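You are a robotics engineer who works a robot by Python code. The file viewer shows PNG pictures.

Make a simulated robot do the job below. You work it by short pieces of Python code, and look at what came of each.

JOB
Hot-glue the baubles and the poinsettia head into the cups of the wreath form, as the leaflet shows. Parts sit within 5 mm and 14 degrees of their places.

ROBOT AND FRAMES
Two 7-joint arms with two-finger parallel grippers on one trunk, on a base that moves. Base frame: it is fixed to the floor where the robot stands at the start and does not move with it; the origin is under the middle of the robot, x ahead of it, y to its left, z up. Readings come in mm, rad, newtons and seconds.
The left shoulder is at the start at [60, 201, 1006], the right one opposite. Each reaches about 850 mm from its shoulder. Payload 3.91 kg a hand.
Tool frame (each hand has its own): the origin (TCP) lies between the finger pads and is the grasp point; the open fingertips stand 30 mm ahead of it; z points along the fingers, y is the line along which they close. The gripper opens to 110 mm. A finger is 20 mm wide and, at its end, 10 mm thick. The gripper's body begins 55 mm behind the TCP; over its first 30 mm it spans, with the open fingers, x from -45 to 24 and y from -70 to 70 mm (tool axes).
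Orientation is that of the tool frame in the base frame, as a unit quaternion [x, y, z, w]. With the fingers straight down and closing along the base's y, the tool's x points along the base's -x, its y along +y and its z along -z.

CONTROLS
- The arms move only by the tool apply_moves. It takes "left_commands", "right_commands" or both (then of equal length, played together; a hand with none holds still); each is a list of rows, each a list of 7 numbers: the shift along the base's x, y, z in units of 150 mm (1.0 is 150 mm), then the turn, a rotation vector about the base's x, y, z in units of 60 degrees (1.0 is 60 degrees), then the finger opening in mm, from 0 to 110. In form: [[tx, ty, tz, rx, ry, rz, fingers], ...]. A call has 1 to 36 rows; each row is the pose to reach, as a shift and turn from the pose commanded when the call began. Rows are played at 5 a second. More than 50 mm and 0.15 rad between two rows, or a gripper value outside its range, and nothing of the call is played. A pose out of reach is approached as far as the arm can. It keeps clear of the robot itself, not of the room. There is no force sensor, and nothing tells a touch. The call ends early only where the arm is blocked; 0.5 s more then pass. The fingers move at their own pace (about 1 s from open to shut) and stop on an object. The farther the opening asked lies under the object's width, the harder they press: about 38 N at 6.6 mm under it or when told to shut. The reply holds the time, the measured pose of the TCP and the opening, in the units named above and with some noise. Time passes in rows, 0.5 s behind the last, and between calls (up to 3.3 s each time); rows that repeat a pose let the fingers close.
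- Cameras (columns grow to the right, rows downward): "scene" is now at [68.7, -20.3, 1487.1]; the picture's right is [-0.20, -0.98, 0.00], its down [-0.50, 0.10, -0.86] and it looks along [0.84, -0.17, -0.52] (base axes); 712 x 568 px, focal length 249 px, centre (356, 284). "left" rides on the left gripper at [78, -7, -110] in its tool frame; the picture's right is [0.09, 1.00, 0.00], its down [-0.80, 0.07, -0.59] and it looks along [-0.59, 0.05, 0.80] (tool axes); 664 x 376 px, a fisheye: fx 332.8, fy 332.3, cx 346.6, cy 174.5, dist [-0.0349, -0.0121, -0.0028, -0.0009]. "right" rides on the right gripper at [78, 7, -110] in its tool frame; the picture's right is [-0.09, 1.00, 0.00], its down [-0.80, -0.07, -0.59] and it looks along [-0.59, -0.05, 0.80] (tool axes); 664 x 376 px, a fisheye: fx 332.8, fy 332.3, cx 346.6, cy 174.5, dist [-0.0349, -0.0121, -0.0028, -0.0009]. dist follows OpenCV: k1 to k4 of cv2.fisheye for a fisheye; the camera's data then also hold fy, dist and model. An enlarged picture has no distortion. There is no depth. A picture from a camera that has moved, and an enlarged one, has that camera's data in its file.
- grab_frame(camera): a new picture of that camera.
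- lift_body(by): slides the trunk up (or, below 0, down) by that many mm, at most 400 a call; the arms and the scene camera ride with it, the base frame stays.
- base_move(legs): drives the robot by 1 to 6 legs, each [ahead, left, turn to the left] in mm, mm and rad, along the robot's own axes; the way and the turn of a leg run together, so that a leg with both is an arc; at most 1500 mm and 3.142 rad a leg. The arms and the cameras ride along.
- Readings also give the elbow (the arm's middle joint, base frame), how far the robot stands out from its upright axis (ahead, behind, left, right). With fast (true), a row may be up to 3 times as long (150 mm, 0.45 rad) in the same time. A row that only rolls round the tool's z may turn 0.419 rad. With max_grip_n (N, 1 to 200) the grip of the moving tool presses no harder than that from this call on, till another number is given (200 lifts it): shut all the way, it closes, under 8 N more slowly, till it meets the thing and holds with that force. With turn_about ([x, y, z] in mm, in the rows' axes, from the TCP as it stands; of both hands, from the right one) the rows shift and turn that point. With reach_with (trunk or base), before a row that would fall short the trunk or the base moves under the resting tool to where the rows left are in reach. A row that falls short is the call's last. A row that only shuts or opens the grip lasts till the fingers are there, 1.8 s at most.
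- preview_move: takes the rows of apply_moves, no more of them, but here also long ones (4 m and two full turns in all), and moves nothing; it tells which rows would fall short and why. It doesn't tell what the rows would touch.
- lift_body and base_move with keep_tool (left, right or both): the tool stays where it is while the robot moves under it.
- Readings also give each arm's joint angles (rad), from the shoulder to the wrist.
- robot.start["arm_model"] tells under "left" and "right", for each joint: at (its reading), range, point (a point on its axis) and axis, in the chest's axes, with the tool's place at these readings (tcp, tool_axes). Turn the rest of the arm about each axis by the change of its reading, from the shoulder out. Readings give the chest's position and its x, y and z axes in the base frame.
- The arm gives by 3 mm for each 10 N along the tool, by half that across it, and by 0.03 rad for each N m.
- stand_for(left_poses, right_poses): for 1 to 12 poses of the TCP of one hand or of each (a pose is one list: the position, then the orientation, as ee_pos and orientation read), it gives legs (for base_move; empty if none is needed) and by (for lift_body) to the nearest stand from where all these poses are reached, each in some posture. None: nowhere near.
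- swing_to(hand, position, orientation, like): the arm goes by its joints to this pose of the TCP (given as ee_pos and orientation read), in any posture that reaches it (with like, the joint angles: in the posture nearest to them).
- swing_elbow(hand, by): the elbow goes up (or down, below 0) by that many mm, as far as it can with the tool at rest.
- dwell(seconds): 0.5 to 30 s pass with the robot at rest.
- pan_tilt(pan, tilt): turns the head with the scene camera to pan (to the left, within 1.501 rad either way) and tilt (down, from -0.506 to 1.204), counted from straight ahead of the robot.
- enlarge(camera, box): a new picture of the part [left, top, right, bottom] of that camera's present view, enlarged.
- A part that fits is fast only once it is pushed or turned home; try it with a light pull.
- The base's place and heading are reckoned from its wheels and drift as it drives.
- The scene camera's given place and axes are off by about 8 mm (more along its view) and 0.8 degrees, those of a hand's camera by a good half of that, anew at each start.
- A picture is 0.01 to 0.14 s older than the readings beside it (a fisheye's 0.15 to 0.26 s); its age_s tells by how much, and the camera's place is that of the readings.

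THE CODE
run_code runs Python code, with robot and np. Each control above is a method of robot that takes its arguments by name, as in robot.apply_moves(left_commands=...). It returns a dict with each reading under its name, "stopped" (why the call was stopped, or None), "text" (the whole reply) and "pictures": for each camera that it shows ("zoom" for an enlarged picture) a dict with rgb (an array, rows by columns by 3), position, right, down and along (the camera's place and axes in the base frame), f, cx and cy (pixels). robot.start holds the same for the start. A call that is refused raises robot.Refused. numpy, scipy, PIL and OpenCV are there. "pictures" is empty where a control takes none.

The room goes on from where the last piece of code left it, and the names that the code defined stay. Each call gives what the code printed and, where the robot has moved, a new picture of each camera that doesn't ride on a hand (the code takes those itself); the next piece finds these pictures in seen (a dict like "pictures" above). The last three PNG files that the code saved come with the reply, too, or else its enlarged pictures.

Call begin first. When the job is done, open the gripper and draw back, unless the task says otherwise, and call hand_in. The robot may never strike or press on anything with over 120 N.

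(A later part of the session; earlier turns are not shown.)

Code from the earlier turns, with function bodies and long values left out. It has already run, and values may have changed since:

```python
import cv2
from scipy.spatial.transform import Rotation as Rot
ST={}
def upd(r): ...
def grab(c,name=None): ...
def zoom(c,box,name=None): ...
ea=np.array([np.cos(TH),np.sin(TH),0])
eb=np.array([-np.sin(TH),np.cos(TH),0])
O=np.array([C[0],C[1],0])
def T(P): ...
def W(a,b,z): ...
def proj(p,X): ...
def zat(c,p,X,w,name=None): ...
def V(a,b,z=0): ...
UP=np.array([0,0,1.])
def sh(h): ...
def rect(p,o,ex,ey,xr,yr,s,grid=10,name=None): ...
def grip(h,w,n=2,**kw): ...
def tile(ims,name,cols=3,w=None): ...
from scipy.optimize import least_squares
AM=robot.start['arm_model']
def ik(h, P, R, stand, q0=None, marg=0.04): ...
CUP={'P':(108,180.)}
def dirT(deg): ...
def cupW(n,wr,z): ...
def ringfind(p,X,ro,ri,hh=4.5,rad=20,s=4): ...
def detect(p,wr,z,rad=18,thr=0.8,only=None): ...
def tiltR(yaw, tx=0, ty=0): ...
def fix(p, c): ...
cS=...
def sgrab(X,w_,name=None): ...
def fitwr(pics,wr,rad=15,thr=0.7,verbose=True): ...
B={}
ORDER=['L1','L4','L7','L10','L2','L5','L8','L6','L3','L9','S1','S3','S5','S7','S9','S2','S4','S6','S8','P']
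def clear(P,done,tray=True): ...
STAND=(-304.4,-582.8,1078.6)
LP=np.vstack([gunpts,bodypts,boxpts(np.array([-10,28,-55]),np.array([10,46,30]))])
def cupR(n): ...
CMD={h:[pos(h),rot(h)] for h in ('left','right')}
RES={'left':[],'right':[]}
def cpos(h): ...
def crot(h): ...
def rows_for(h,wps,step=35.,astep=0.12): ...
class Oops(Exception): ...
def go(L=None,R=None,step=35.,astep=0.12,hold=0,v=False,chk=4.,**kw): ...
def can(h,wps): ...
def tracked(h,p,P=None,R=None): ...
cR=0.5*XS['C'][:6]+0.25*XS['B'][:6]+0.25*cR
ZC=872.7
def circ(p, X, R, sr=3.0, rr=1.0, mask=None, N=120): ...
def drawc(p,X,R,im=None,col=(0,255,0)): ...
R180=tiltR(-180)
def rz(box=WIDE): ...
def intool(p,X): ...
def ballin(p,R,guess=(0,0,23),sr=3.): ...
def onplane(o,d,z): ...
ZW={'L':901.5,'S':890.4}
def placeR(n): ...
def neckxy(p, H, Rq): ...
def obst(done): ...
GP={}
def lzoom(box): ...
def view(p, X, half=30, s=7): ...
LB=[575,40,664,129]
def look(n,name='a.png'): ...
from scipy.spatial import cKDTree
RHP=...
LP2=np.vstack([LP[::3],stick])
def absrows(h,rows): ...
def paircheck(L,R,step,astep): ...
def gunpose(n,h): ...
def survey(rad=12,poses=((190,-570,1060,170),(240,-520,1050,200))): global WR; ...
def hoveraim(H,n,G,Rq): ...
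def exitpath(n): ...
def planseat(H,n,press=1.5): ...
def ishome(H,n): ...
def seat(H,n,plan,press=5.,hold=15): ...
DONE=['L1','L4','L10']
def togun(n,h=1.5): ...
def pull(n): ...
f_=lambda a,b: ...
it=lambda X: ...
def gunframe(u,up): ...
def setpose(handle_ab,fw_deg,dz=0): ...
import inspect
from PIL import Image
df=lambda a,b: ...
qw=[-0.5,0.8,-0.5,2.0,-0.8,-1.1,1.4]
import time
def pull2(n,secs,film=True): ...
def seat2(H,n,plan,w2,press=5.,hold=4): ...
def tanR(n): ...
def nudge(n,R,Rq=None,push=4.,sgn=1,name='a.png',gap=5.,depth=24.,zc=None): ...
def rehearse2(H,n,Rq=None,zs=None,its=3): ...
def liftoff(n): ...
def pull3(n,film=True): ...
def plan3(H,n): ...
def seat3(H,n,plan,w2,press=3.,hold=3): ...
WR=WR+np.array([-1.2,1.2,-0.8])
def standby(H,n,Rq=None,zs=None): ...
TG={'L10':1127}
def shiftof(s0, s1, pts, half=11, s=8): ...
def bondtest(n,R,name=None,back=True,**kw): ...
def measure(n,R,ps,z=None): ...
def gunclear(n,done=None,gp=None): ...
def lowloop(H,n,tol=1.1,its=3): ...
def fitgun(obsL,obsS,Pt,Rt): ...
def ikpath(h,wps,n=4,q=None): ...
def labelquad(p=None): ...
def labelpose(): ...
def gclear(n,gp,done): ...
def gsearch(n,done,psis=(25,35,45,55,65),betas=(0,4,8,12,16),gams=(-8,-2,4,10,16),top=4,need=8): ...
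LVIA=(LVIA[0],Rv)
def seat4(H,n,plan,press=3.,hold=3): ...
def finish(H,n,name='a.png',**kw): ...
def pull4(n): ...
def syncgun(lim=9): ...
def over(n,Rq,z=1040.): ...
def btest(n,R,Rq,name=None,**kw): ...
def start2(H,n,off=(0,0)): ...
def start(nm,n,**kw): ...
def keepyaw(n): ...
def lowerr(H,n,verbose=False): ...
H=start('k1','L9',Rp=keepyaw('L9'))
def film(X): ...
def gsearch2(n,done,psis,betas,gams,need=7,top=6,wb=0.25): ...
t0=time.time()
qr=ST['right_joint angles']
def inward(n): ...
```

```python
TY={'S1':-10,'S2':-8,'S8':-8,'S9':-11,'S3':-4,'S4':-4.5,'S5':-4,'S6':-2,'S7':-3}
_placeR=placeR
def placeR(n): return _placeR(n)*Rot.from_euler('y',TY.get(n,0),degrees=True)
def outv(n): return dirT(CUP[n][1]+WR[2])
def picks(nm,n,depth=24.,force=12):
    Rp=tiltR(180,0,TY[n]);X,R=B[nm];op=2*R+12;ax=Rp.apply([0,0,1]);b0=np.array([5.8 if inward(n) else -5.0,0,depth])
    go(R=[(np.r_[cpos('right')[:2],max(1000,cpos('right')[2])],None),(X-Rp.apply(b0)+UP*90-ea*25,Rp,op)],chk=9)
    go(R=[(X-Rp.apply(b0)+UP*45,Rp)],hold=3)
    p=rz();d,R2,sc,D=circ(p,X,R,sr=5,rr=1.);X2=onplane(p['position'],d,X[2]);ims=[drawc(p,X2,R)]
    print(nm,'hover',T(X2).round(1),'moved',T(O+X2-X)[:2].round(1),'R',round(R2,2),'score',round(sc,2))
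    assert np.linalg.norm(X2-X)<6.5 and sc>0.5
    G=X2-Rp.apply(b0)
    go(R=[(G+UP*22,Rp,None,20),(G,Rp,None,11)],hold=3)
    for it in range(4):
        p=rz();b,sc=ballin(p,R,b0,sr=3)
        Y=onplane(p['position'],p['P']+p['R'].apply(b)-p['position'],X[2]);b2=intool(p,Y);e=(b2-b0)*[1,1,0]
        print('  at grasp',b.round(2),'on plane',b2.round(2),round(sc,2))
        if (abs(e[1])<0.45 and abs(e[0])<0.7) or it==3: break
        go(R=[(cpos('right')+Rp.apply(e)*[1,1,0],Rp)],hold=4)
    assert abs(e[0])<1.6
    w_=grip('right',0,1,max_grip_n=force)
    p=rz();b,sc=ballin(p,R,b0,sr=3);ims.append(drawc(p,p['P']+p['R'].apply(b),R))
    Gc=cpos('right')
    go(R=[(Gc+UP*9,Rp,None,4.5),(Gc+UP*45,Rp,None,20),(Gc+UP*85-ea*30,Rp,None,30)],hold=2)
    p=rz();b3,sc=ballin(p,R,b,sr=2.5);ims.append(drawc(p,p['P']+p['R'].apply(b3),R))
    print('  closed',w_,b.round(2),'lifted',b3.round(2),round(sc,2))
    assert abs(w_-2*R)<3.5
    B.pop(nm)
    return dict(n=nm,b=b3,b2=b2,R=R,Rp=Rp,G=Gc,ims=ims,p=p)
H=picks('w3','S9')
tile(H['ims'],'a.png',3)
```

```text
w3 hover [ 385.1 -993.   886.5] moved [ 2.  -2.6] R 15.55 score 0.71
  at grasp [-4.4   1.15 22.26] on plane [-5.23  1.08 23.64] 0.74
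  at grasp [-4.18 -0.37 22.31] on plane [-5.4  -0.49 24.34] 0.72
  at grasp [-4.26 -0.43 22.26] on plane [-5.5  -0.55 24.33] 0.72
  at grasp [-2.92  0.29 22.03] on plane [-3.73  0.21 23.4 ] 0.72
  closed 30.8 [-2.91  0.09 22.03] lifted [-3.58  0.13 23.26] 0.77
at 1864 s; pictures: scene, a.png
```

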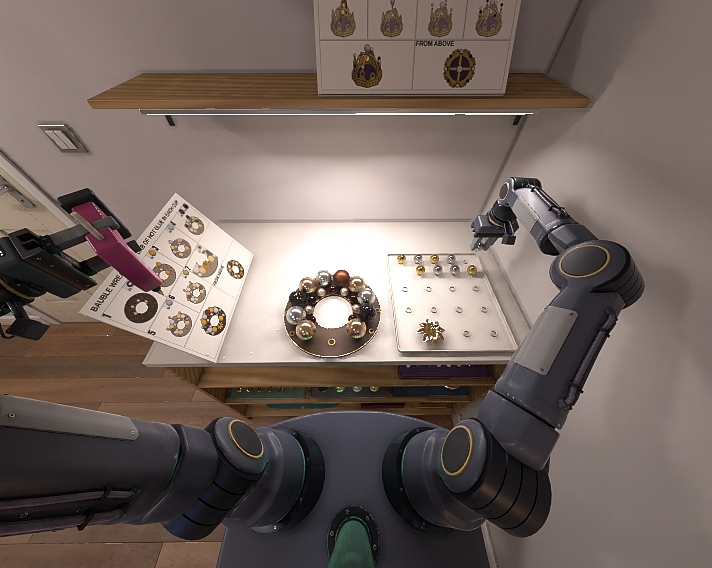

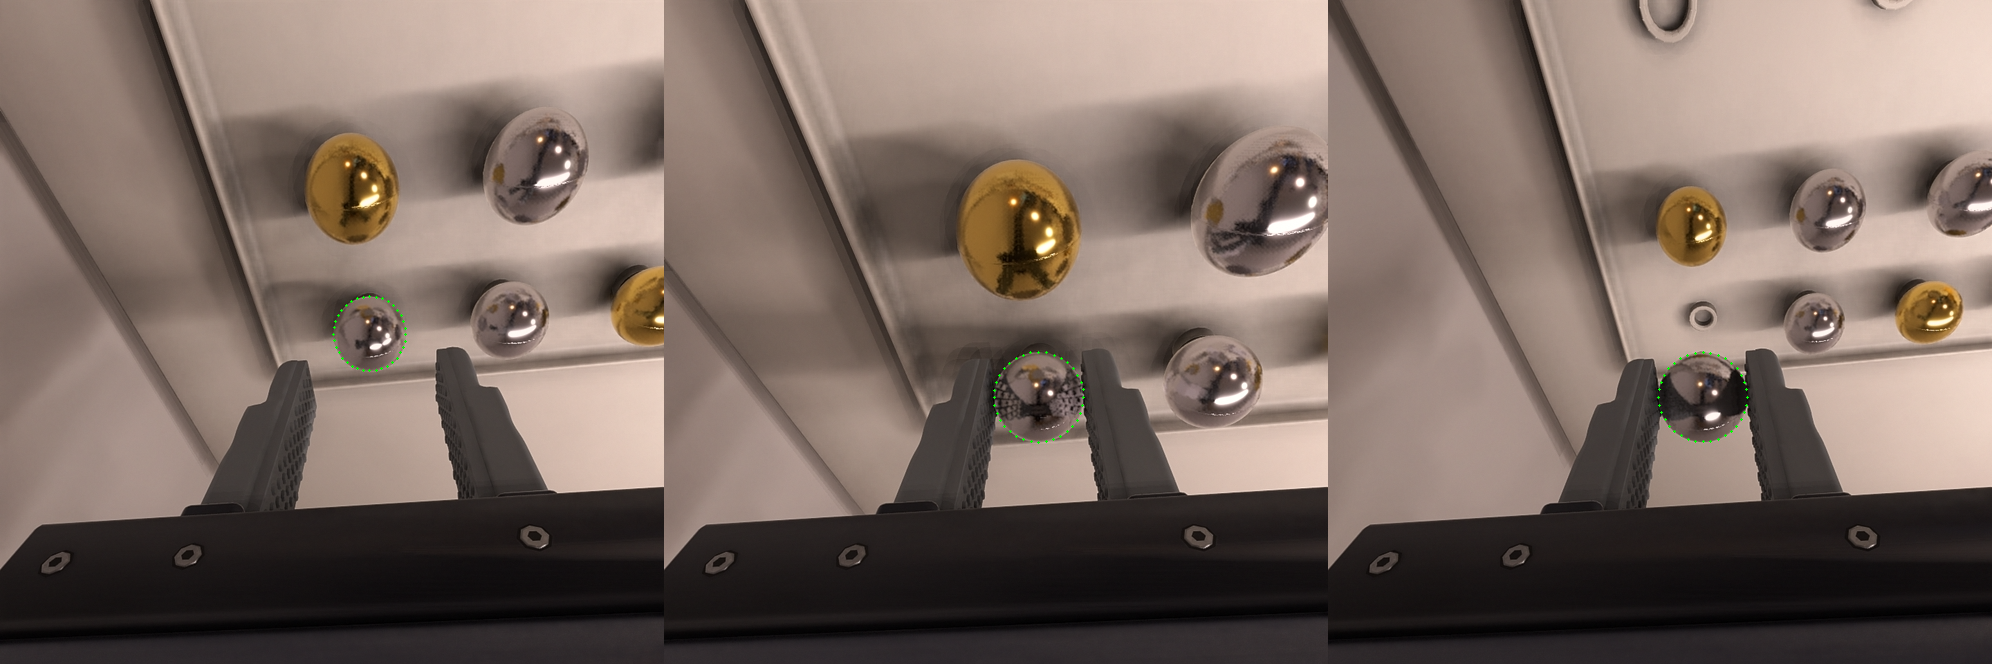

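```python
def ringmask(p,n,H,X=None,rad=5,s=5,show=False):
    ro,ri=cupR(n);X=cupW(n,WR,ZC) if X is None else X;hh=4.5;half=rad+ro+4
    im=rect(p,X,-eb,ea,(-half,half),(-half,half),s,grid=0).astype(np.float32)
    xs=np.arange(-half,half,1/s);ys=np.arange(half,-half,-1/s);Pg=X+xs[None,:,None]*(-eb)+ys[:,None,None]*ea
    o=p['position'];D=Pg-o;D/=np.linalg.norm(D,axis=2,keepdims=True);m=np.ones(Pg.shape[:2],bool)
    sp=[(c,r_+1.5) for c,r_ in obst(DONE)]
    if H is not None: sp.append((p['P']+p['R'].apply(H['b']),H['R']+0.7))
    for c,r_ in sp: m&=np.linalg.norm(np.cross(c-o,D),axis=2)>r_
    Dt=p['R'].inv().apply(D.reshape(-1,3)).reshape(D.shape);ot=intool(p,o);hw=ST['right_grip_width']/2
    for zt in np.arange(-10,31,2.5):
        Q=ot+Dt*((zt-ot[2])/Dt[...,2])[...,None];m&=~((np.abs(Q[...,0])<11)&(np.abs(Q[...,1])>hw-0.8)&(np.abs(Q[...,1])<hw+14))
    m&=np.linalg.norm((Pg-W(WR[0],WR[1],ZC))[...,:2],axis=2)<152
    m=m.astype(np.float32);Y=np.clip(im[...,1]-im[...,2],0,None);Y=np.sqrt(Y)
    d=X-o; d=d/abs(d[2]); off=np.array([d@(-eb),-(d@ea)])
    k=int((ro+3.5)*s); yy,xx=np.mgrid[-k:k+1,-k:k+1]/s
    def ann(cx,cy):
        r_=np.hypot(xx-cx,yy-cy); return np.clip((ro-r_)*2+.5,0,1)*np.clip((r_-ri)*2+.5,0,1)
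    t=np.zeros_like(xx)
    for k_ in np.linspace(0,hh,6): t=np.maximum(t,0.5*ann(*(-off*k_)))
    t=np.maximum(t,ann(0,0)).astype(np.float32);one=(np.hypot(xx,yy)<ro+3.5).astype(np.float32);t*=one
    C=lambda a,b:cv2.matchTemplate(a,b,cv2.TM_CCORR)
    N=C(m,one)+1e-3;St=C(m,t);Sy=C(m*Y,one)
    sc=(C(m*Y,t)-St*Sy/N)/np.sqrt(np.clip(C(m,t*t)-St**2/N,1,None)*np.clip(C(m*Y*Y,one)-Sy**2/N,1,None))
    vis=St/t.sum();sc[vis<0.1]=0
    _,mx,_,(i,j)=cv2.minMaxLoc(sc);edge=i in(0,sc.shape[1]-1) or j in(0,sc.shape[0]-1)
    x=-half+(i+k)/s; y=half-(j+k)/s;Q=X+x*(-eb)+y*ea
    vi=None
    if show:
        vi=(np.clip(im*1.3,0,255)*(0.45+0.55*m[...,None])).astype(np.uint8);vi=cv2.resize(vi,None,fx=2,fy=2)
        for r_ in (ro,ri): cv2.circle(vi,(int((i+k)*2),int((j+k)*2)),int(r_*s*2),(0,255,0),1)
        if H is not None:
            Nk=neckxy(p,H,None)-X;cv2.drawMarker(vi,(int((Nk@(-eb)+half)*s*2),int((half-Nk@ea)*s*2)),(255,0,0),0,14,1)
    return Q,(0 if edge else mx),float(vis[j,i]),vi
def cupshot(n):
    # enlarged picture round the target cup
    q=tracked('right',seen_r);u,v=proj(fix(q,cR),cupW(n,WR,ZC));u=min(max(u,80),584);v=min(max(v,45),331)
    return rz([u-80,v-45,u+80,v+45])
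seen_r=grab('right')
def serr(H,n,show=False):
    p=cupshot(n);Q,sc,vis,vi=ringmask(p,n,H,show=show);N=neckxy(p,H,None)
    return np.r_[T(O+N-Q)[:2],N[2]],sc,vis,vi,T(O+Q-cupW(n,WR,ZC))[:2]
n='S9';Rq=placeR(n);G=cupW(n,WR,ZW['S'])-Rq.apply(H['b'])
go(R=[(W(250,-850,1020),R180),(G+UP*100-eb*100,Rq),(G+UP*85,Rq),(G+UP*55,Rq)],hold=3,chk=8)
vs=[]
for h in (55,40,30,22,15,9):
    if h!=55: go(R=[(G+UP*h,Rq,None,8)],hold=4)
    e,sc,vis,vi,dm=serr(H,n,True);e2,k_=lowerr(H,n);vs.append(vi)
    print(h,'err',e.round(1),'score',round(sc,2),'vis',round(vis,2),'cup off model',dm.round(1),'others',None if e2 is None else e2.round(1),k_,'lag',T(O+RES['right'][-1][:3]).round(1))
    if h in (55,40) and sc>0.6: G=G-V(e[0],e[1])
tile(vs,'a.png',6);tile([rz(),sgrab(cupW(n,WR,890.),45)],'b.png',2)
```

```text
55 err [  0.8  -0.7 924.1] score 0.96 vis 1.0 cup off model [-0.5  0.1] others [  0.6  -0.8 924.1] 2 lag [ 0.2 -0.8 -2.8]
40 err [  0.6  -0.3 909.3] score 0.95 vis 1.0 cup off model [-1.3  0.3] others [  0.4  -0.7 909.3] 1 lag [-0.4 -0.5 -2. ]
30 err [ -1.   -0.6 900.6] score 0.95 vis 1.0 cup off model [-0.1  1.1] others [ -1.5  -0.7 900.6] 1 lag [-0.4 -0.9  0.4]
22 err [ -1.   -0.4 892.6] score 0.93 vis 0.97 cup off model [0.3 0.9] others [ -1.5  -0.7 892.6] 1 lag [ 1.3 -0.3  0.2]
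15 err [ -0.8   0.4 885.7] score 0.87 vis 0.73 cup off model [0.1 0.9] others None 0 lag [1.6 0.8 0.1]
9 err [  0.4   2.1 879.2] score 0.74 vis 0.57 cup off model [-2.1 -0.5] others None 0 lag [-1.   0.8 -0.2]
at 1875 s; pictures: scene, b.png
```

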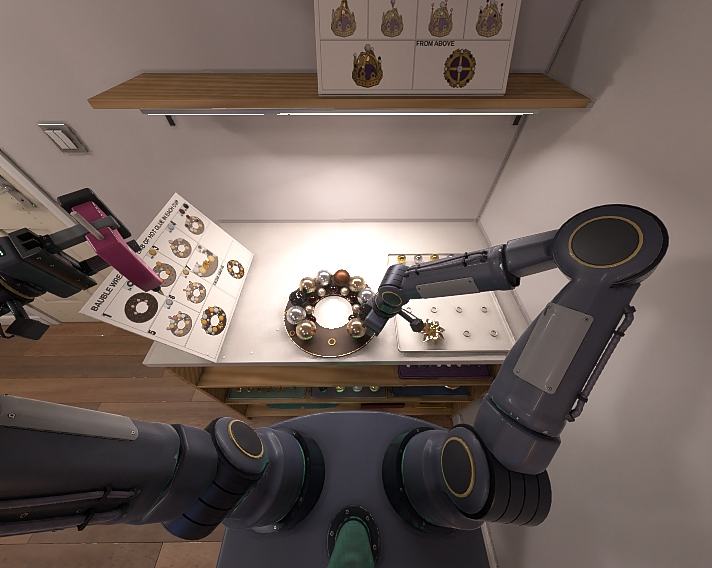

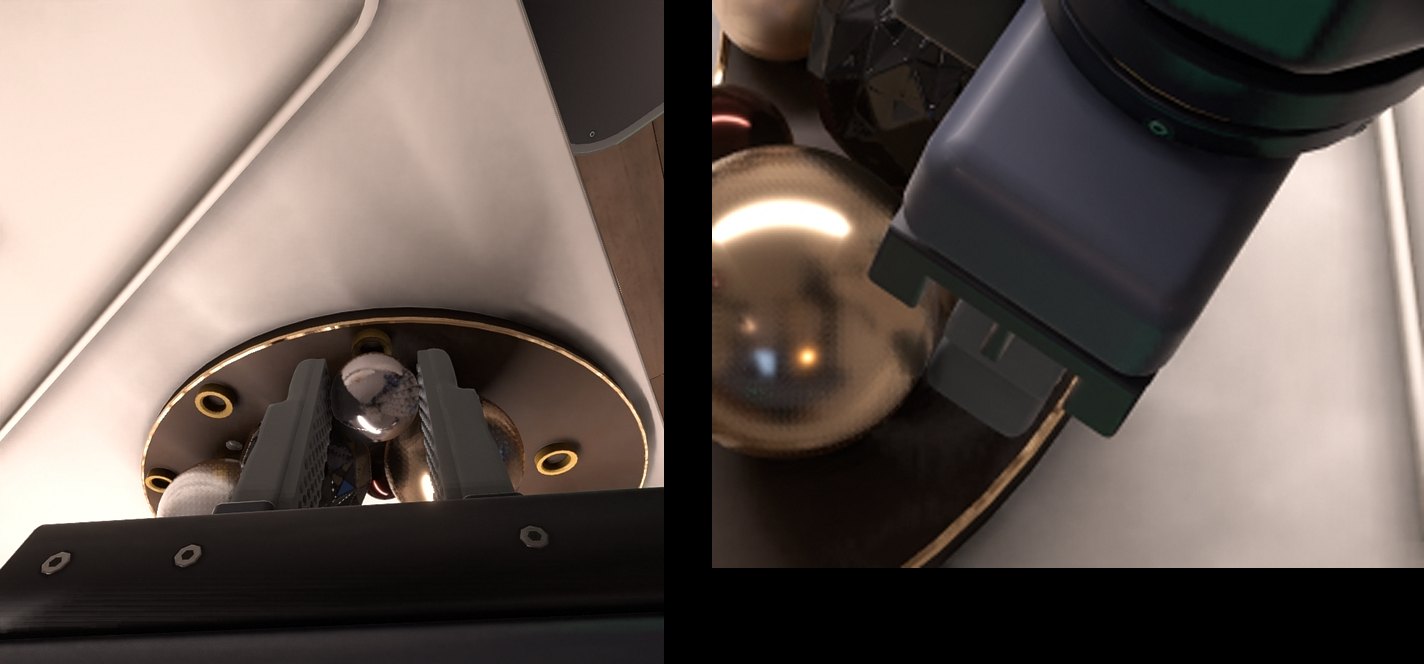

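```python
go(R=[(G+UP*15,Rq,None,6)],hold=4)
for it in range(3):
    e,sc,vis,vi,dm=serr(H,n,True);print(e.round(1),round(sc,2))
    if np.hypot(e[0],e[1])<0.7: break
    G=G-V(e[0],e[1]);go(R=[(G+UP*15,Rq)],hold=4)
vs.append(vi)
for h in (6,3,1,-1,-2.5):
    go(R=[(G+UP*h,Rq,None,3)],hold=2,chk=9);p=rz();b,sc=ballin(p,H['R'],H['b'],sr=3);e,sc2,vis,vi,dm=serr(H,n,True)
    print(h,'lag',T(O+RES['right'][-1][:3]).round(1),'ball',(b-H['b']).round(1),'z',round((p['P']+p['R'].apply(H['b']))[2],1),'err',e.round(1),round(sc2,2),round(vis,2))
    if RES['right'][-1][2]>3: break
vs.append(vi);p=rz([250,90,450,203])
go(R=[(G+UP*15,Rq,None,5)],hold=4);e,sc,vis,vi,dm=serr(H,n,True);print('back up',e.round(1),dm.round(1))
tile(vs,'a.png',4);Image.fromarray(p['rgb']).save('b.png')
```

```text
[ -0.9   0.  885.7] 0.87
[  0.   -0.3 884.9] 0.87
6 lag [-0.7 -0.9  0.5] ball [ 0.1 -0.1 -0.5] z 896.6 err [  1.9   1.6 877. ] 0.73 0.5
3 lag [-0.1 -0.2 -0. ] ball [ 0.4 -0.1 -0.8] z 893.0 err [  1.4   1.6 873.4] 0.73 0.4
1 lag [-0.5 -0.8 -0. ] ball [ 0.1 -0.1 -0.5] z 891.0 err [  1.6   2.4 871.4] 0.81 0.34
-1 lag [-0.3 -0.6  1.8] ball [ 0.2 -0.1 -0.4] z 890.1 err [ -0.4  -0.1 870.5] 0.91 0.13
-2.5 lag [-0.3 -0.6  3.2] ball [ 0.4 -0.  -0.8] z 889.9 err [ -0.3  -0.  870.3] 0.91 0.13
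back up [  0.7   0.  885.4] [-0.3  0.7]
at 1883 s; pictures: scene, a.png, b.png
```

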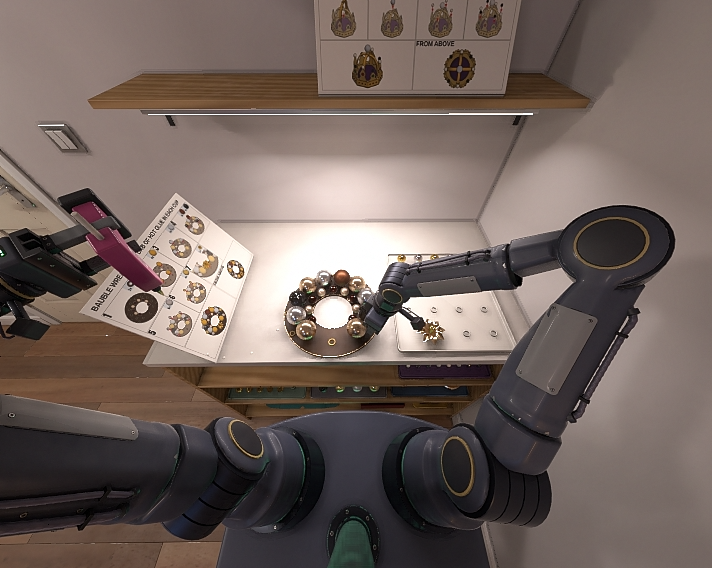

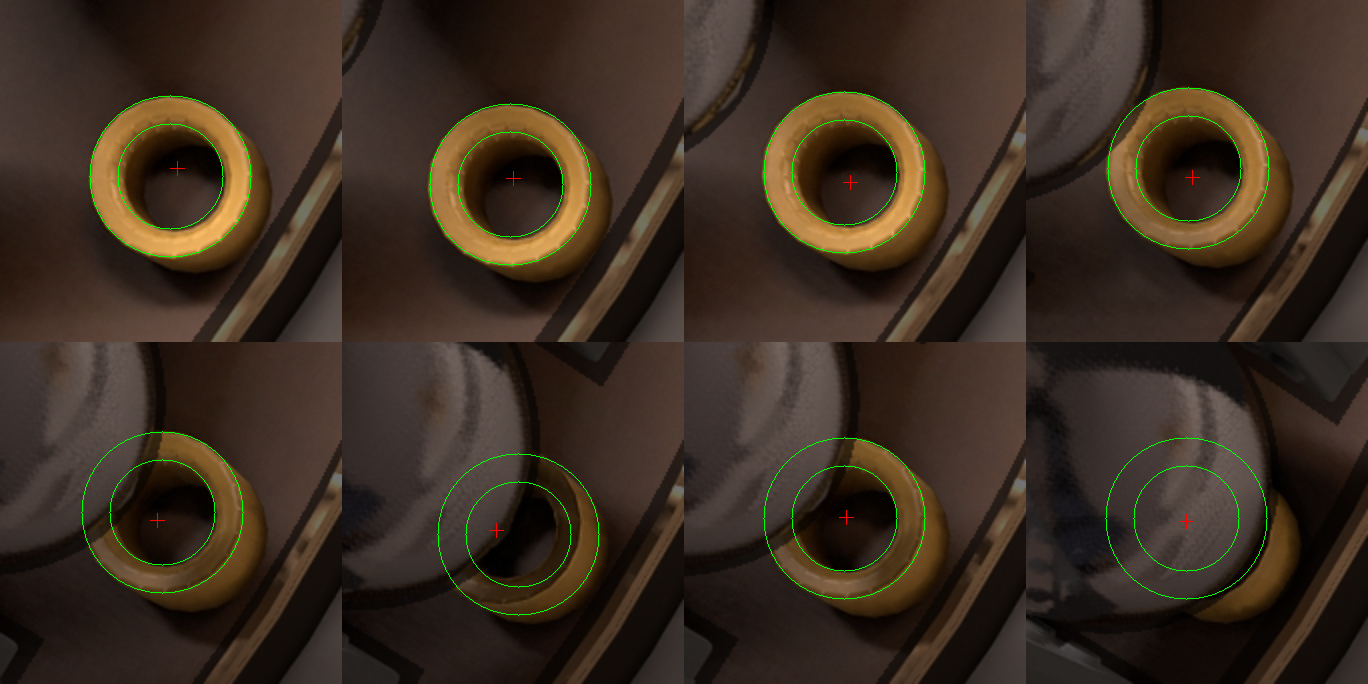

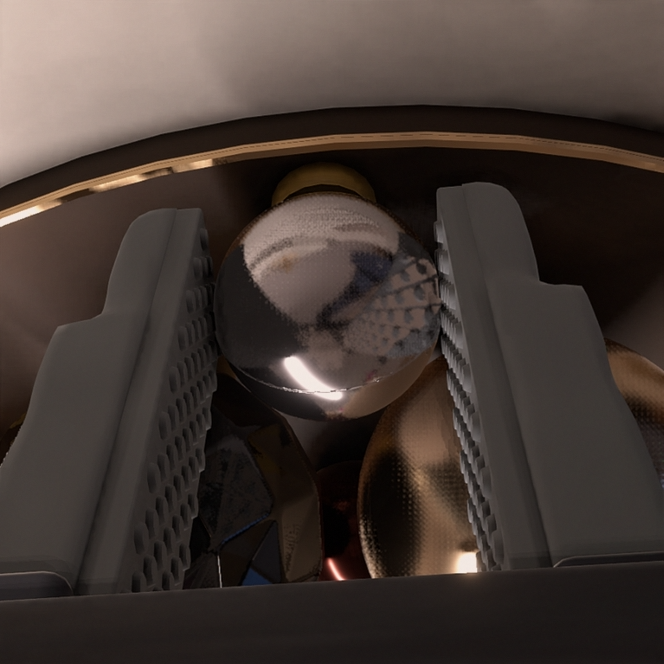

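```python
def pathclear(wps,step=48,astep=0.14,start=None):
    old=CMD['left']
    if start is not None: CMD['left']=[start[0],start[1]]
    a=absrows('left',rows_for('left',wps,step/3,astep/3)[0]);CMD['left']=old
    cs=[clear(x[0]+x[1].apply(LP),DONE) for x in a];return round(min(c[0] for c in cs),1),round(min(c[1] for c in cs),1)
def sdown(G,Rq,n): return [(G+UP*85,Rq,None,45),(G+UP*62+outv(n)*1.5,Rq,None,25),(G+UP*30+outv(n)*1.5,Rq,None,33),(G+UP*18,Rq,None,12)]
def sstandby(H,n):
    Rq=placeR(n);G=H.get('Gs',cupW(n,WR,ZW['S']+0.5)-Rq.apply(H['b']))
    gpts=np.vstack([g_[0]+g_[1].apply(LP2) for g_ in (gunpose(n,0),gunpose(n,40),gunpose(n,85))])
    for side in range(100,450,10):
        SB=G-eb*side+UP*90-ea*max(0,T(G)[0]-250)*0.5;c=cKDTree(SB+Rq.apply(RHP)).query(gpts)[0].min()
        if c>75: break
    assert can('right',[(np.r_[cpos('right')[:2],SB[2]],None),(SB,Rq)]+sdown(G,Rq,n)+[(G-UP*3,Rq)])
    go(R=[(np.r_[cpos('right')[:2],SB[2]],None),(SB,Rq)],step=45,hold=1,chk=9)
    go(R=sdown(G,Rq,n),step=48,hold=3,chk=8)
    e,sc,vis,vi,dm=serr(H,n,True);print('  dry approach',e.round(1),'score',round(sc,2),'vis',round(vis,2),'cup off model',dm.round(1),'side',side)
    assert sc>0.7
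    G=G-V(e[0],e[1])*0.8;H.update(Gs=G,Rq=Rq,SB=SB,vi=vi,dm=dm)
    go(R=[(G+UP*40+outv(n)*2,Rq,None,20),(G+UP*85,Rq,None,45),(SB,Rq,None,45)],chk=9)
def aim(n,h=2.5):
    syncgun();c=gunclear(n);c2=pathclear([gunpose(n,85),gunpose(n,14)],start=LVIA);c3=pathclear(exitpath(n),start=gunpose(n,2))
    print('  gun clearance',c,c2,c3);assert min(c[0],c2[0],c3[0])>4.5 and min(c[1],c2[1],c3[1])>12
    assert can('left',[LVIA,gunpose(n,85),gunpose(n,0)])
    go(L=[LVIA,gunpose(n,85)],step=40,astep=0.1,chk=9);go(L=[gunpose(n,35)+(None,20),gunpose(n,14)+(None,8)],hold=2);syncgun()
    go(L=[gunpose(n,h)+(None,5)],hold=3)
    ims,ps=look(n,None);tile(ims+[cv2.resize(H['vi'],(420,420))],'b.png',4);return ps
for gp in [(35,0,8),(35,0,14),(45,0,8),(45,4,8),(35,4,8),(55,0,8),(55,4,8),(25,0,8),(65,4,2)]: 
    c,de,P0,R=gclear('S9',gp,DONE);print(gp,round(c,1),round(de),ik('left',P0,R,STAND,qw)[:2])
go(R=[(G+UP*45+outv(n)*2,Rq,None,15),(G+UP*90,Rq)])
```

```text
(35, 0, 8) 6.4 250 (0.0, array([-0.68,  1.01, -0.26,  2.43, -0.08, -1.67,  1.11]))
(35, 0, 14) 9.4 261 (0.0, array([-0.76,  1.02, -0.26,  2.43, -0.01, -1.67,  1.04]))
(45, 0, 8) 5.6 226 (0.0, array([-0.58,  0.96, -0.32,  2.4 , -0.41, -1.6 ,  1.12]))
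(45, 4, 8) 7.7 240 (0.0, array([-0.63,  0.91, -0.34,  2.38, -0.38, -1.47,  1.17]))
(35, 4, 8) 5.8 263 (0.0, array([-0.74,  0.95, -0.29,  2.42, -0.06, -1.52,  1.15]))
(55, 0, 8) 5.5 208 (0.0, array([-0.49,  0.93, -0.36,  2.32, -0.7 , -1.53,  1.17]))
(55, 4, 8) 7.8 221 (0.0, array([-0.54,  0.88, -0.38,  2.31, -0.68, -1.41,  1.22]))
(25, 0, 8) 6.0 280 (0.0, array([-0.79,  1.04, -0.18,  2.43,  0.26, -1.7 ,  1.12]))
(65, 4, 2) 7.6 202 (0.0, array([-0.44,  0.88, -0.39,  2.18, -0.98, -1.36,  1.43]))
at 1884 s; pictures: scene
```

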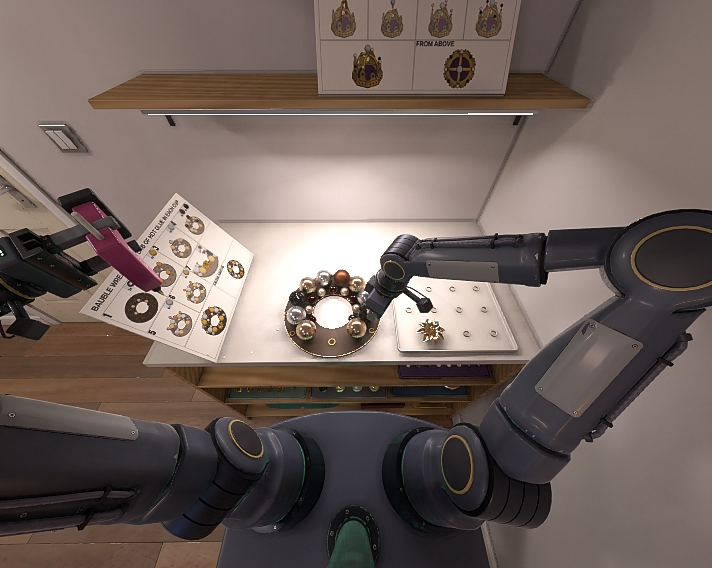

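```python
GP['S9']=(42,1,13)
H['Gs']=G;sstandby(H,'S9');ps=aim('S9')
```

```text
dry approach [ -1.3   1.1 889.7] score 0.91 vis 0.92 cup off model [-0.1  0.1] side 190
  gun tip [ 66.1 111.3   8. ] ang 14.4 h [14.76 14.52] grip 56.5
  gun clearance (np.float64(9.3), np.float64(244.7)) (np.float64(13.0), np.float64(64.0)) (np.float64(14.1), np.float64(56.0))
  gun tip [ 64.6 112.2   8.7] ang 13.8 h [14.75 14.54] grip 57.1
at 1898 s; pictures: scene, b.png
```

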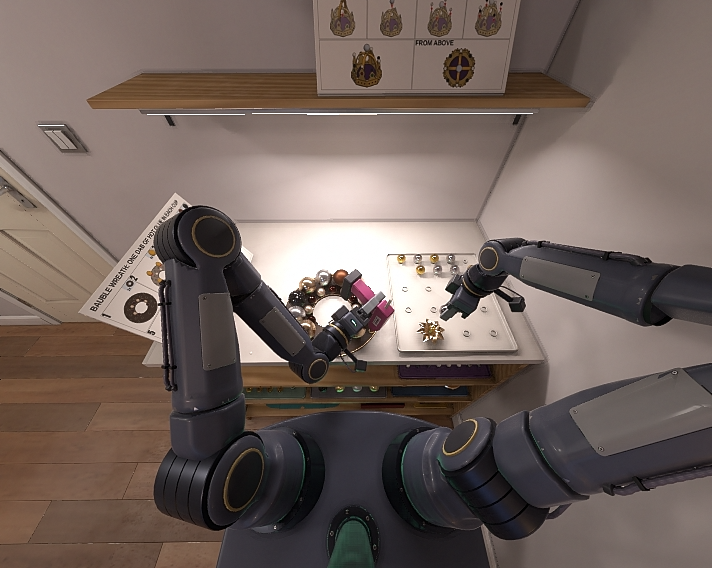

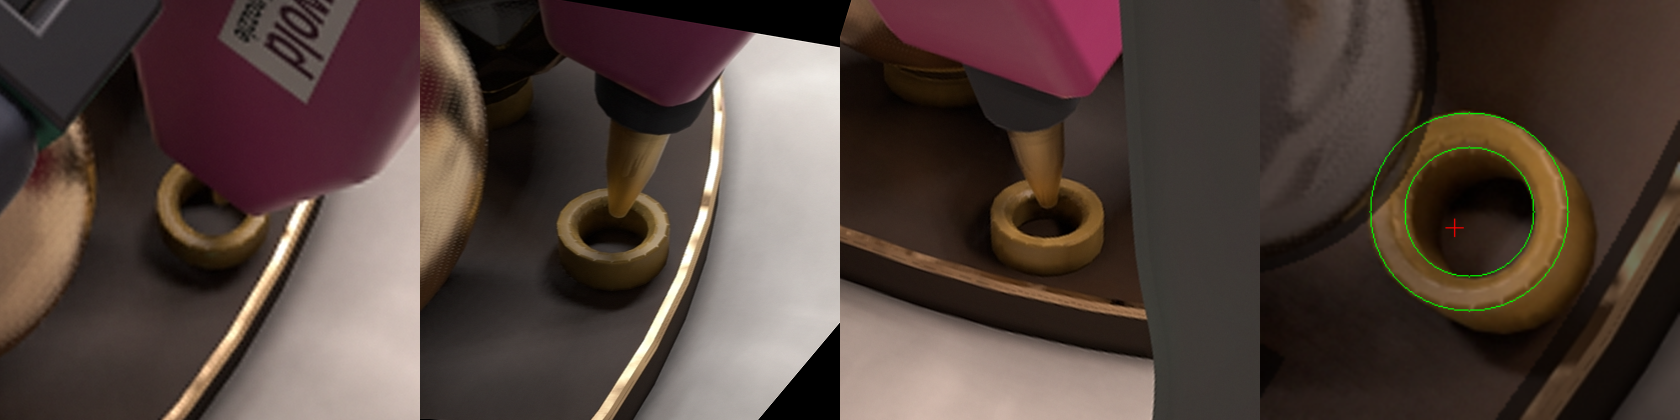

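```python
sh('right')
def splan(H,n):
    G,Rq=H['Gs'],H['Rq'];Lw=exitpath(n)
    for dl in range(0,16):
        R_=[(None,None)]*dl+sdown(G,Rq,n);c=paircheck(Lw,R_,48,0.14)
        if c>65: break
    assert c>65,c
    return Lw,R_
def sloop(H,n,tol=0.9,its=3):
    G,Rq=H['Gs'],H['Rq']
    for it in range(its):
        e,sc,vis,vi,dm=serr(H,n,True);H['vi']=vi;print('   low t',ST['time_s'],e.round(1),round(sc,2),round(vis,2))
        if sc<0.6 or np.hypot(e[0],e[1])<tol: break
        if it==its-1: G=G-V(e[0],e[1])*0.6;break
        G=G-V(e[0],e[1]);go(R=[(G+UP*18,Rq)],chk=9,hold=2)
    H['Gs']=G
def sseat(H,n,plan):
    go(L=plan[0],R=plan[1],step=48,astep=0.14,hold=1,chk=12);Rq=H['Rq']
    for tr in range(3):
        sloop(H,n);G=H['Gs']
        go(R=[(G+UP*7,Rq,None,11),(G-UP*1.5,Rq,None,2.9)],chk=12)
        lag=RES['right'][-1][2];b,sc=ballin(rz(),H['R'],H['b'],sr=3);slip=b-H['b'];ok=lag-min(slip[2]+0.8,0)<4.4
        print('  seat t',ST['time_s'],'lag',round(lag,1),'slip',slip.round(1),'HOME' if ok else 'BLOCKED')
        if ok: break
        go(R=[(G+UP*18,Rq,None,9)],chk=9,hold=2)
    else: raise Oops('blocked')
    go(R=[(G-UP*2.5,Rq,None,2.)],chk=14);print('  press lag',RES['right'][-1][2].round(1),'left grip',ST['left_grip_width'])
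    upd(robot.dwell(seconds=3))
def formpts():
    return [cupW(c_,WR,901.5) for c_ in CUP if c_[0]=='L']+[cupW('P',WR,ZC)]
def wiggle(H,n,G,push=2.4):
    Rq,R=H['Rq'],H['R'];box=[275,265,395,361];res=[];dfs=[]
    for sg in (1,-1):
        b,sc=ballin(rz(),R,H['b'],sr=3.5);free=ST['right_grip_width']/2-R+sg*b[1];yv=Rq.apply([0,1,0])*sg
        s0=zoom('scene',box)
        go(R=[(G+yv*(free+push),Rq,None,1.)],hold=2,chk=9);p1=rz([250,90,450,203])
        go(R=[(G,Rq,None,1.)],hold=3,chk=9);s2=zoom('scene',box)
        v=sorted(x[0] for x in shiftof(s0,s2,formpts()) if x and x[1]>0.93);res.append(v);dfs+=[cv2.resize(p1['rgb'],(420,420)),cv2.resize(df(s0,s2),(420,335))]
    print('  BOND TEST',n,res);return dfs
def sfinish(H,n,name='a.png'):
    plan=splan(H,n)
    ims,w2=pull4(n)
    sseat(H,n,plan);G,Rq,R=H['Gs'],H['Rq'],H['R']
    go(R=[(G,Rq)],hold=1,chk=9);grip('right',2*R+7,2);DONE.append(n);TG[n]=ST['time_s']
    b,sc=ballin(rz(),R,H['b'],sr=3);print('  released, moved',(b-H['b']).round(1))
    upd(robot.dwell(seconds=30))
    dfs=wiggle(H,n,G)
    go(R=[(G+UP*12+outv(n)*2,Rq,None,6),(G+UP*45+outv(n)*3,Rq,None,15),(G+UP*85,Rq,None,30)],hold=2)
    p=rz()
    tile(ims+[cv2.resize(H['vi'],(420,420)),cv2.resize(p['rgb'],(420,420))]+dfs,name,4);syncgun()
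sfinish(H,'S9')
```

```text
right t 1898.2 T [  92.9 -829.7 1002.8] grip 30.8 elbowT [-184. -958. 1364.] j [0.794, 0.262, 0.799, 2.016, -0.476, 0.887, -0.759]
  pull: t0 1898.2 squeezed 53.5 asked 56.7 got 57.4 snug 56.6 t 1900.6
   low t 1904.6 [  0.8   0.5 889. ] 0.9 0.93
   low t 1905.3 [  0.6  -0.3 889.4] 0.89 0.9
  seat t 1906.4 lag 1.5 slip [ 0.2 -0.1 -0.4] HOME
  press lag 2.5 left grip 56.6
  released, moved [-0.7 -0.2  0.7]
  BOND TEST S9 [[0.3, 0.4, 0.4, 0.6, 0.7, 0.7, 0.9, 0.9, 1.1], [0.3, 0.6, 0.8, 1.2, 1.2, 1.5, 1.6, 1.6, 1.8]]
  gun tip [ 64.9 111.8   9.3] ang 13.9 h [14.78 14.51] grip 56.6
at 1951 s; pictures: scene, a.png
```

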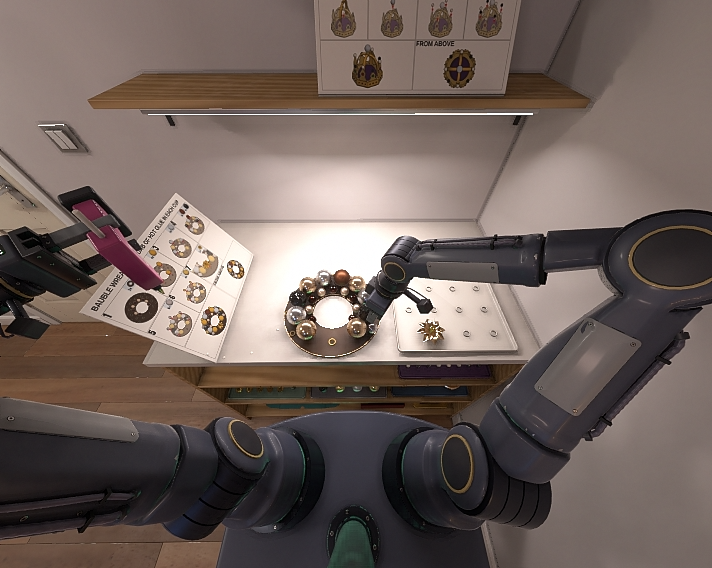

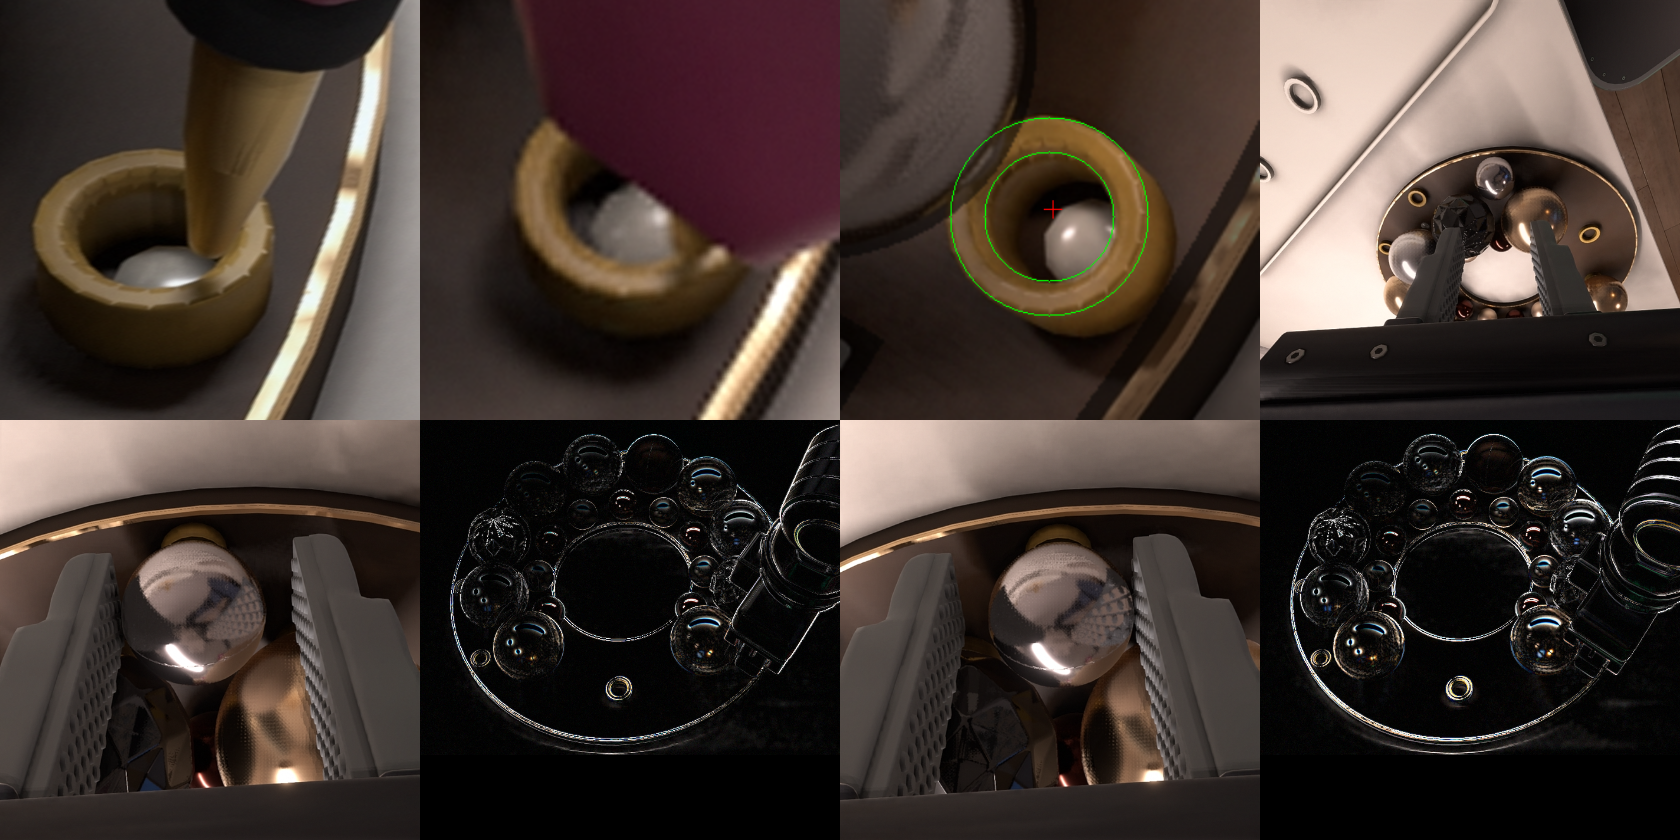

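```python
def refit(H,n):
    # keep the form's model on the cups that are still empty
    global WR
    ps=[rz(),rz([60,0,620,317])];ds=[(c_,v[2]) for p in ps for c_,v in detect(p,WR,ZC,rad=7,thr=0.86,only=[c for c in CUP if c not in DONE and np.linalg.norm((cupW(c,WR,ZC)-p['position'])[:2])<1.0*(p['position'][2]-ZC)] or ['P']).items()]
    if not ds: print('  refit: no cups');return
    w0=WR.copy();f=lambda x:np.r_[np.concatenate([(cupW(c_,x,ZC)-Q)[:2] for c_,Q in ds]),(x-w0)*[0.25,0.25,0.6]]
    s_=least_squares(f,w0,loss='soft_l1');WR=s_.x;print('  refit',WR.round(1),'shift',(WR-w0).round(1),sorted(set(c for c,_ in ds)))
def sstart(nm,n,h=3.2):
    global H
    H=picks(nm,n);Rq=placeR(n);G=cupW(n,WR,ZW['S']+0.5)-Rq.apply(H['b'])
    mid=W(230,-760,1010)
    go(R=[(mid,R180),(G+UP*85,Rq)],step=40,hold=3,chk=9);refit(H,n)
    sstandby(H,n);return aim(n,h)
GP['S7']=(25,4,8)
ps=sstart('w5','S7')
```

```text
w5 hover [ 328.  -933.   886.5] moved [ 1.4 -1.6] R 15.7 score 0.75
  at grasp [ 6.1  -0.22 23.13] on plane [ 5.74 -0.25 23.83] 0.8
  closed 30.9 [ 6.52  0.08 22.37] lifted [ 5.81 -0.05 24.55] 0.71
  refit [ 172.8 -516.6    2.3] shift [ 1.2 -0.6  0.3] ['S7']
  dry approach [  0.8   0.2 889.4] score 0.88 vis 0.37 cup off model [-0.3  0.5] side 230
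  gun tip [ 64.8 111.8   9.3] ang 13.9 h [14.76 14.52] grip 56.6
  gun clearance (np.float64(9.3), np.float64(294.0)) (np.float64(12.4), np.float64(63.3)) (np.float64(12.6), np.float64(56.0))
  gun tip [ 62.9 112.7   9.9] ang 13.2 h [14.76 14.48] grip 56.9
at 1981 s; pictures: scene, b.png
```

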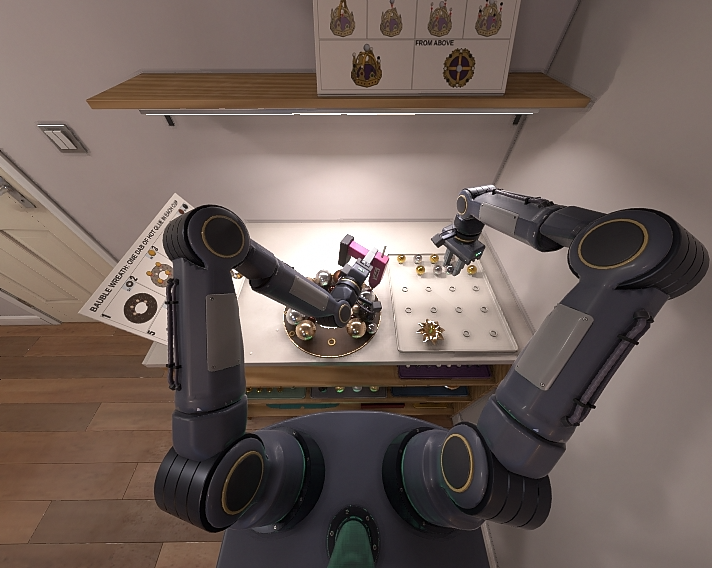

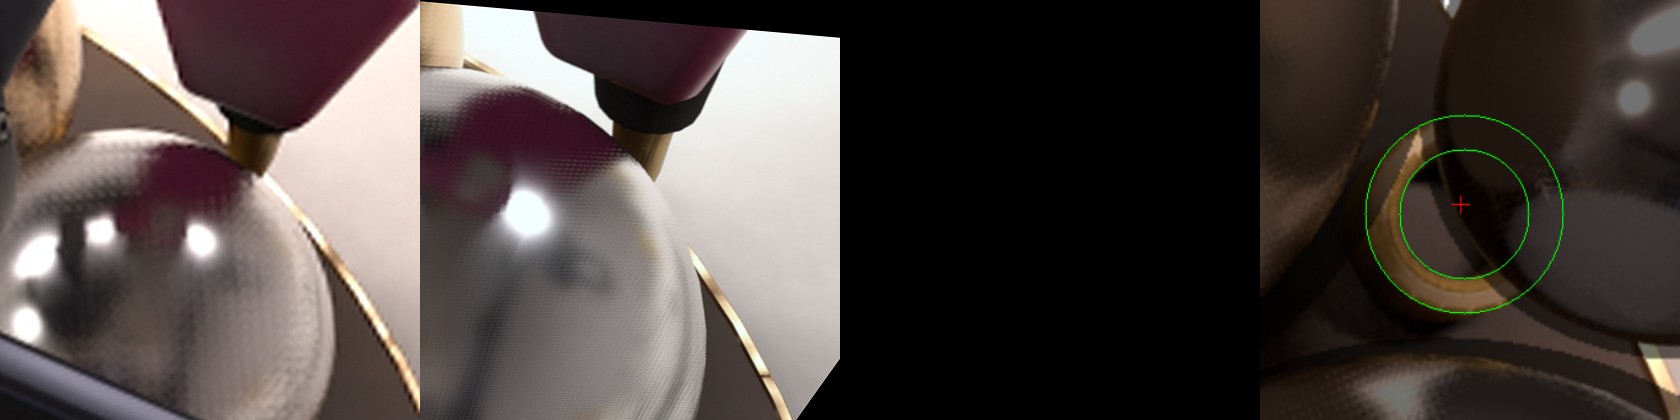

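```python
def peek(H,n,P,yaw,name='b.png',back=True):
    Rk=tiltR(yaw,0,TY.get(n,0));gp=cpos('left')+crot('left').apply(LP2)
    c=min(cKDTree(x[0]+x[1].apply(RHP)).query(gp)[0].min() for x in absrows('right',rows_for('right',[(P,Rk)],20,0.1)[0]))
    print('  peek clearance',round(c));assert c>45 and can('right',[(P,Rk)])
    go(R=[(P,Rk)],hold=3,chk=9);X=cupW(n,WR,ZC)
    g=grab('right');z=fix(zat('right',g,X,60),cR);im=view(z,X,20,12)
    if back: go(R=[(H['SB'],H['Rq'])],hold=1,chk=9)
    if name: tile([im,cv2.resize(g['rgb'],(848,480))],name,2)
    return z
zk=peek(H,'S7',H['SB']+ea*10,200)
```

```text
peek clearance 103
at 1987 s; pictures: scene, b.png
```

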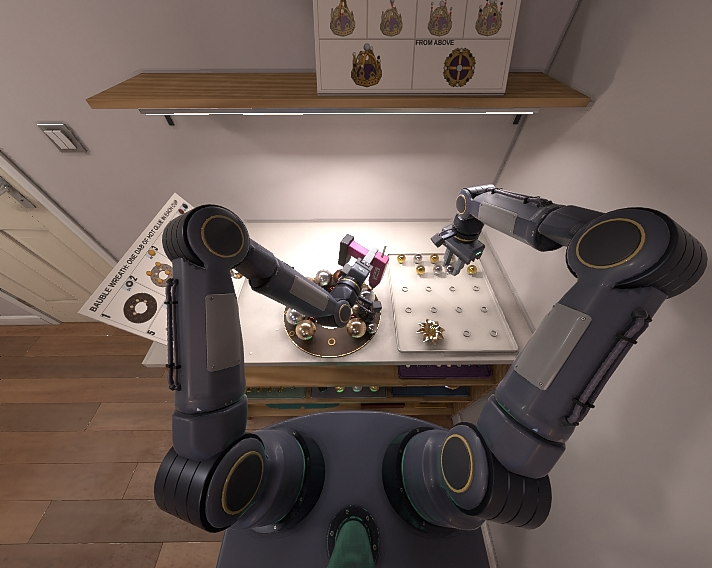

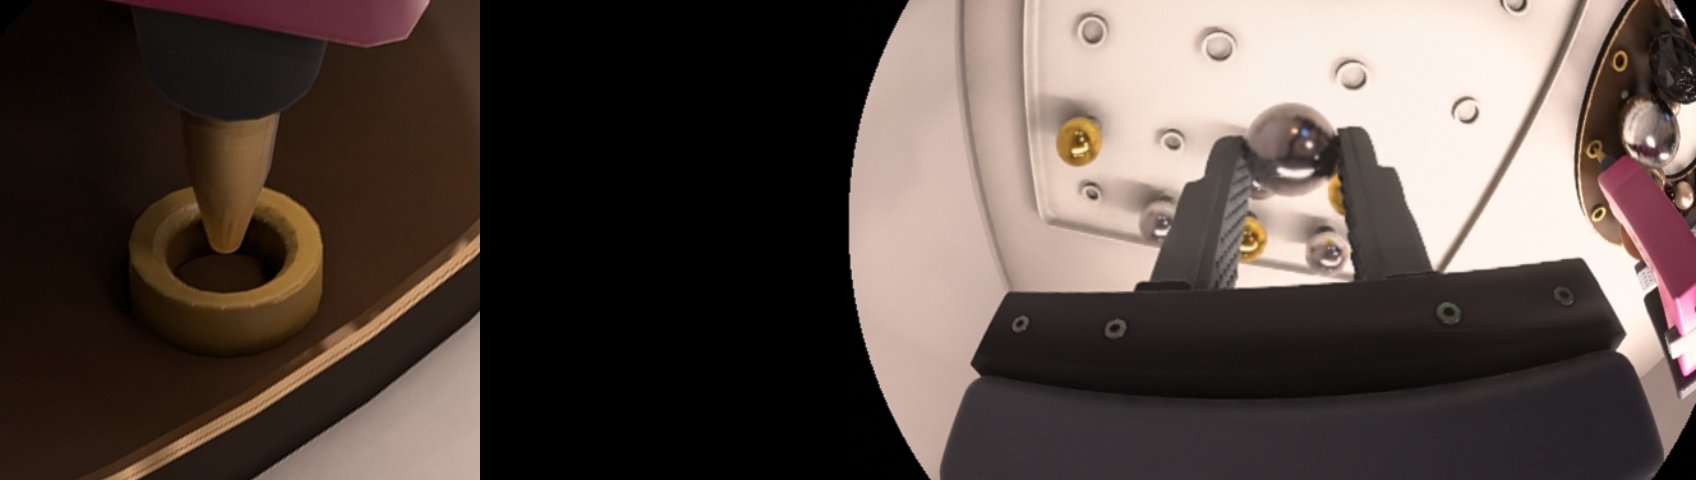

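```python
GOFF=V(0,0.2,1.0)
go(L=[(cpos('left')+V(0,1.3,1.0),None)],hold=4)
sfinish(H,'S7')
```

```text
pull: t0 1988.5 squeezed 53.8 asked 57.0 got 58.1 snug 57.1 t 1991.2
   low t 1995.5 [  0.   -1.  889.4] 0.82 0.39
   low t 1996.2 [ -0.1  -1.  889.4] 0.8 0.32
   low t 1996.9 [  0.1  -0.4 888.6] 0.79 0.3
  seat t 1998.0 lag 5.2 slip [-0.2 -0.1 -0.6] BLOCKED
   low t 1999.1 [ -0.2   0.5 889.7] 0.82 0.29
  seat t 2000.1 lag 4.5 slip [-4.3 -0.3  4.7] BLOCKED
   low t 2001.4 [  0.3   0.1 888.5] 0.82 0.31
  seat t 2002.4 lag 5.6 slip [-0.4 -0.1 -0.7] BLOCKED
Traceback (most recent call last):
  File "code209", line 3, in <module>
    sfinish(H,'S7')
    ~~~~~~~^^^^^^^^
  File "code206", line 43, in sfinish
    sseat(H,n,plan);G,Rq,R=H['Gs'],H['Rq'],H['R']
    ~~~~~^^^^^^^^^^
  File "code206", line 26, in sseat
    else: raise Oops('blocked')
          ^^^^^^^^^^^^^^^^^^^^^
Oops: blocked
at 2004 s; pictures: scene, 2454_zoom.png, 2456_zoom.png, 2458_zoom.png
```

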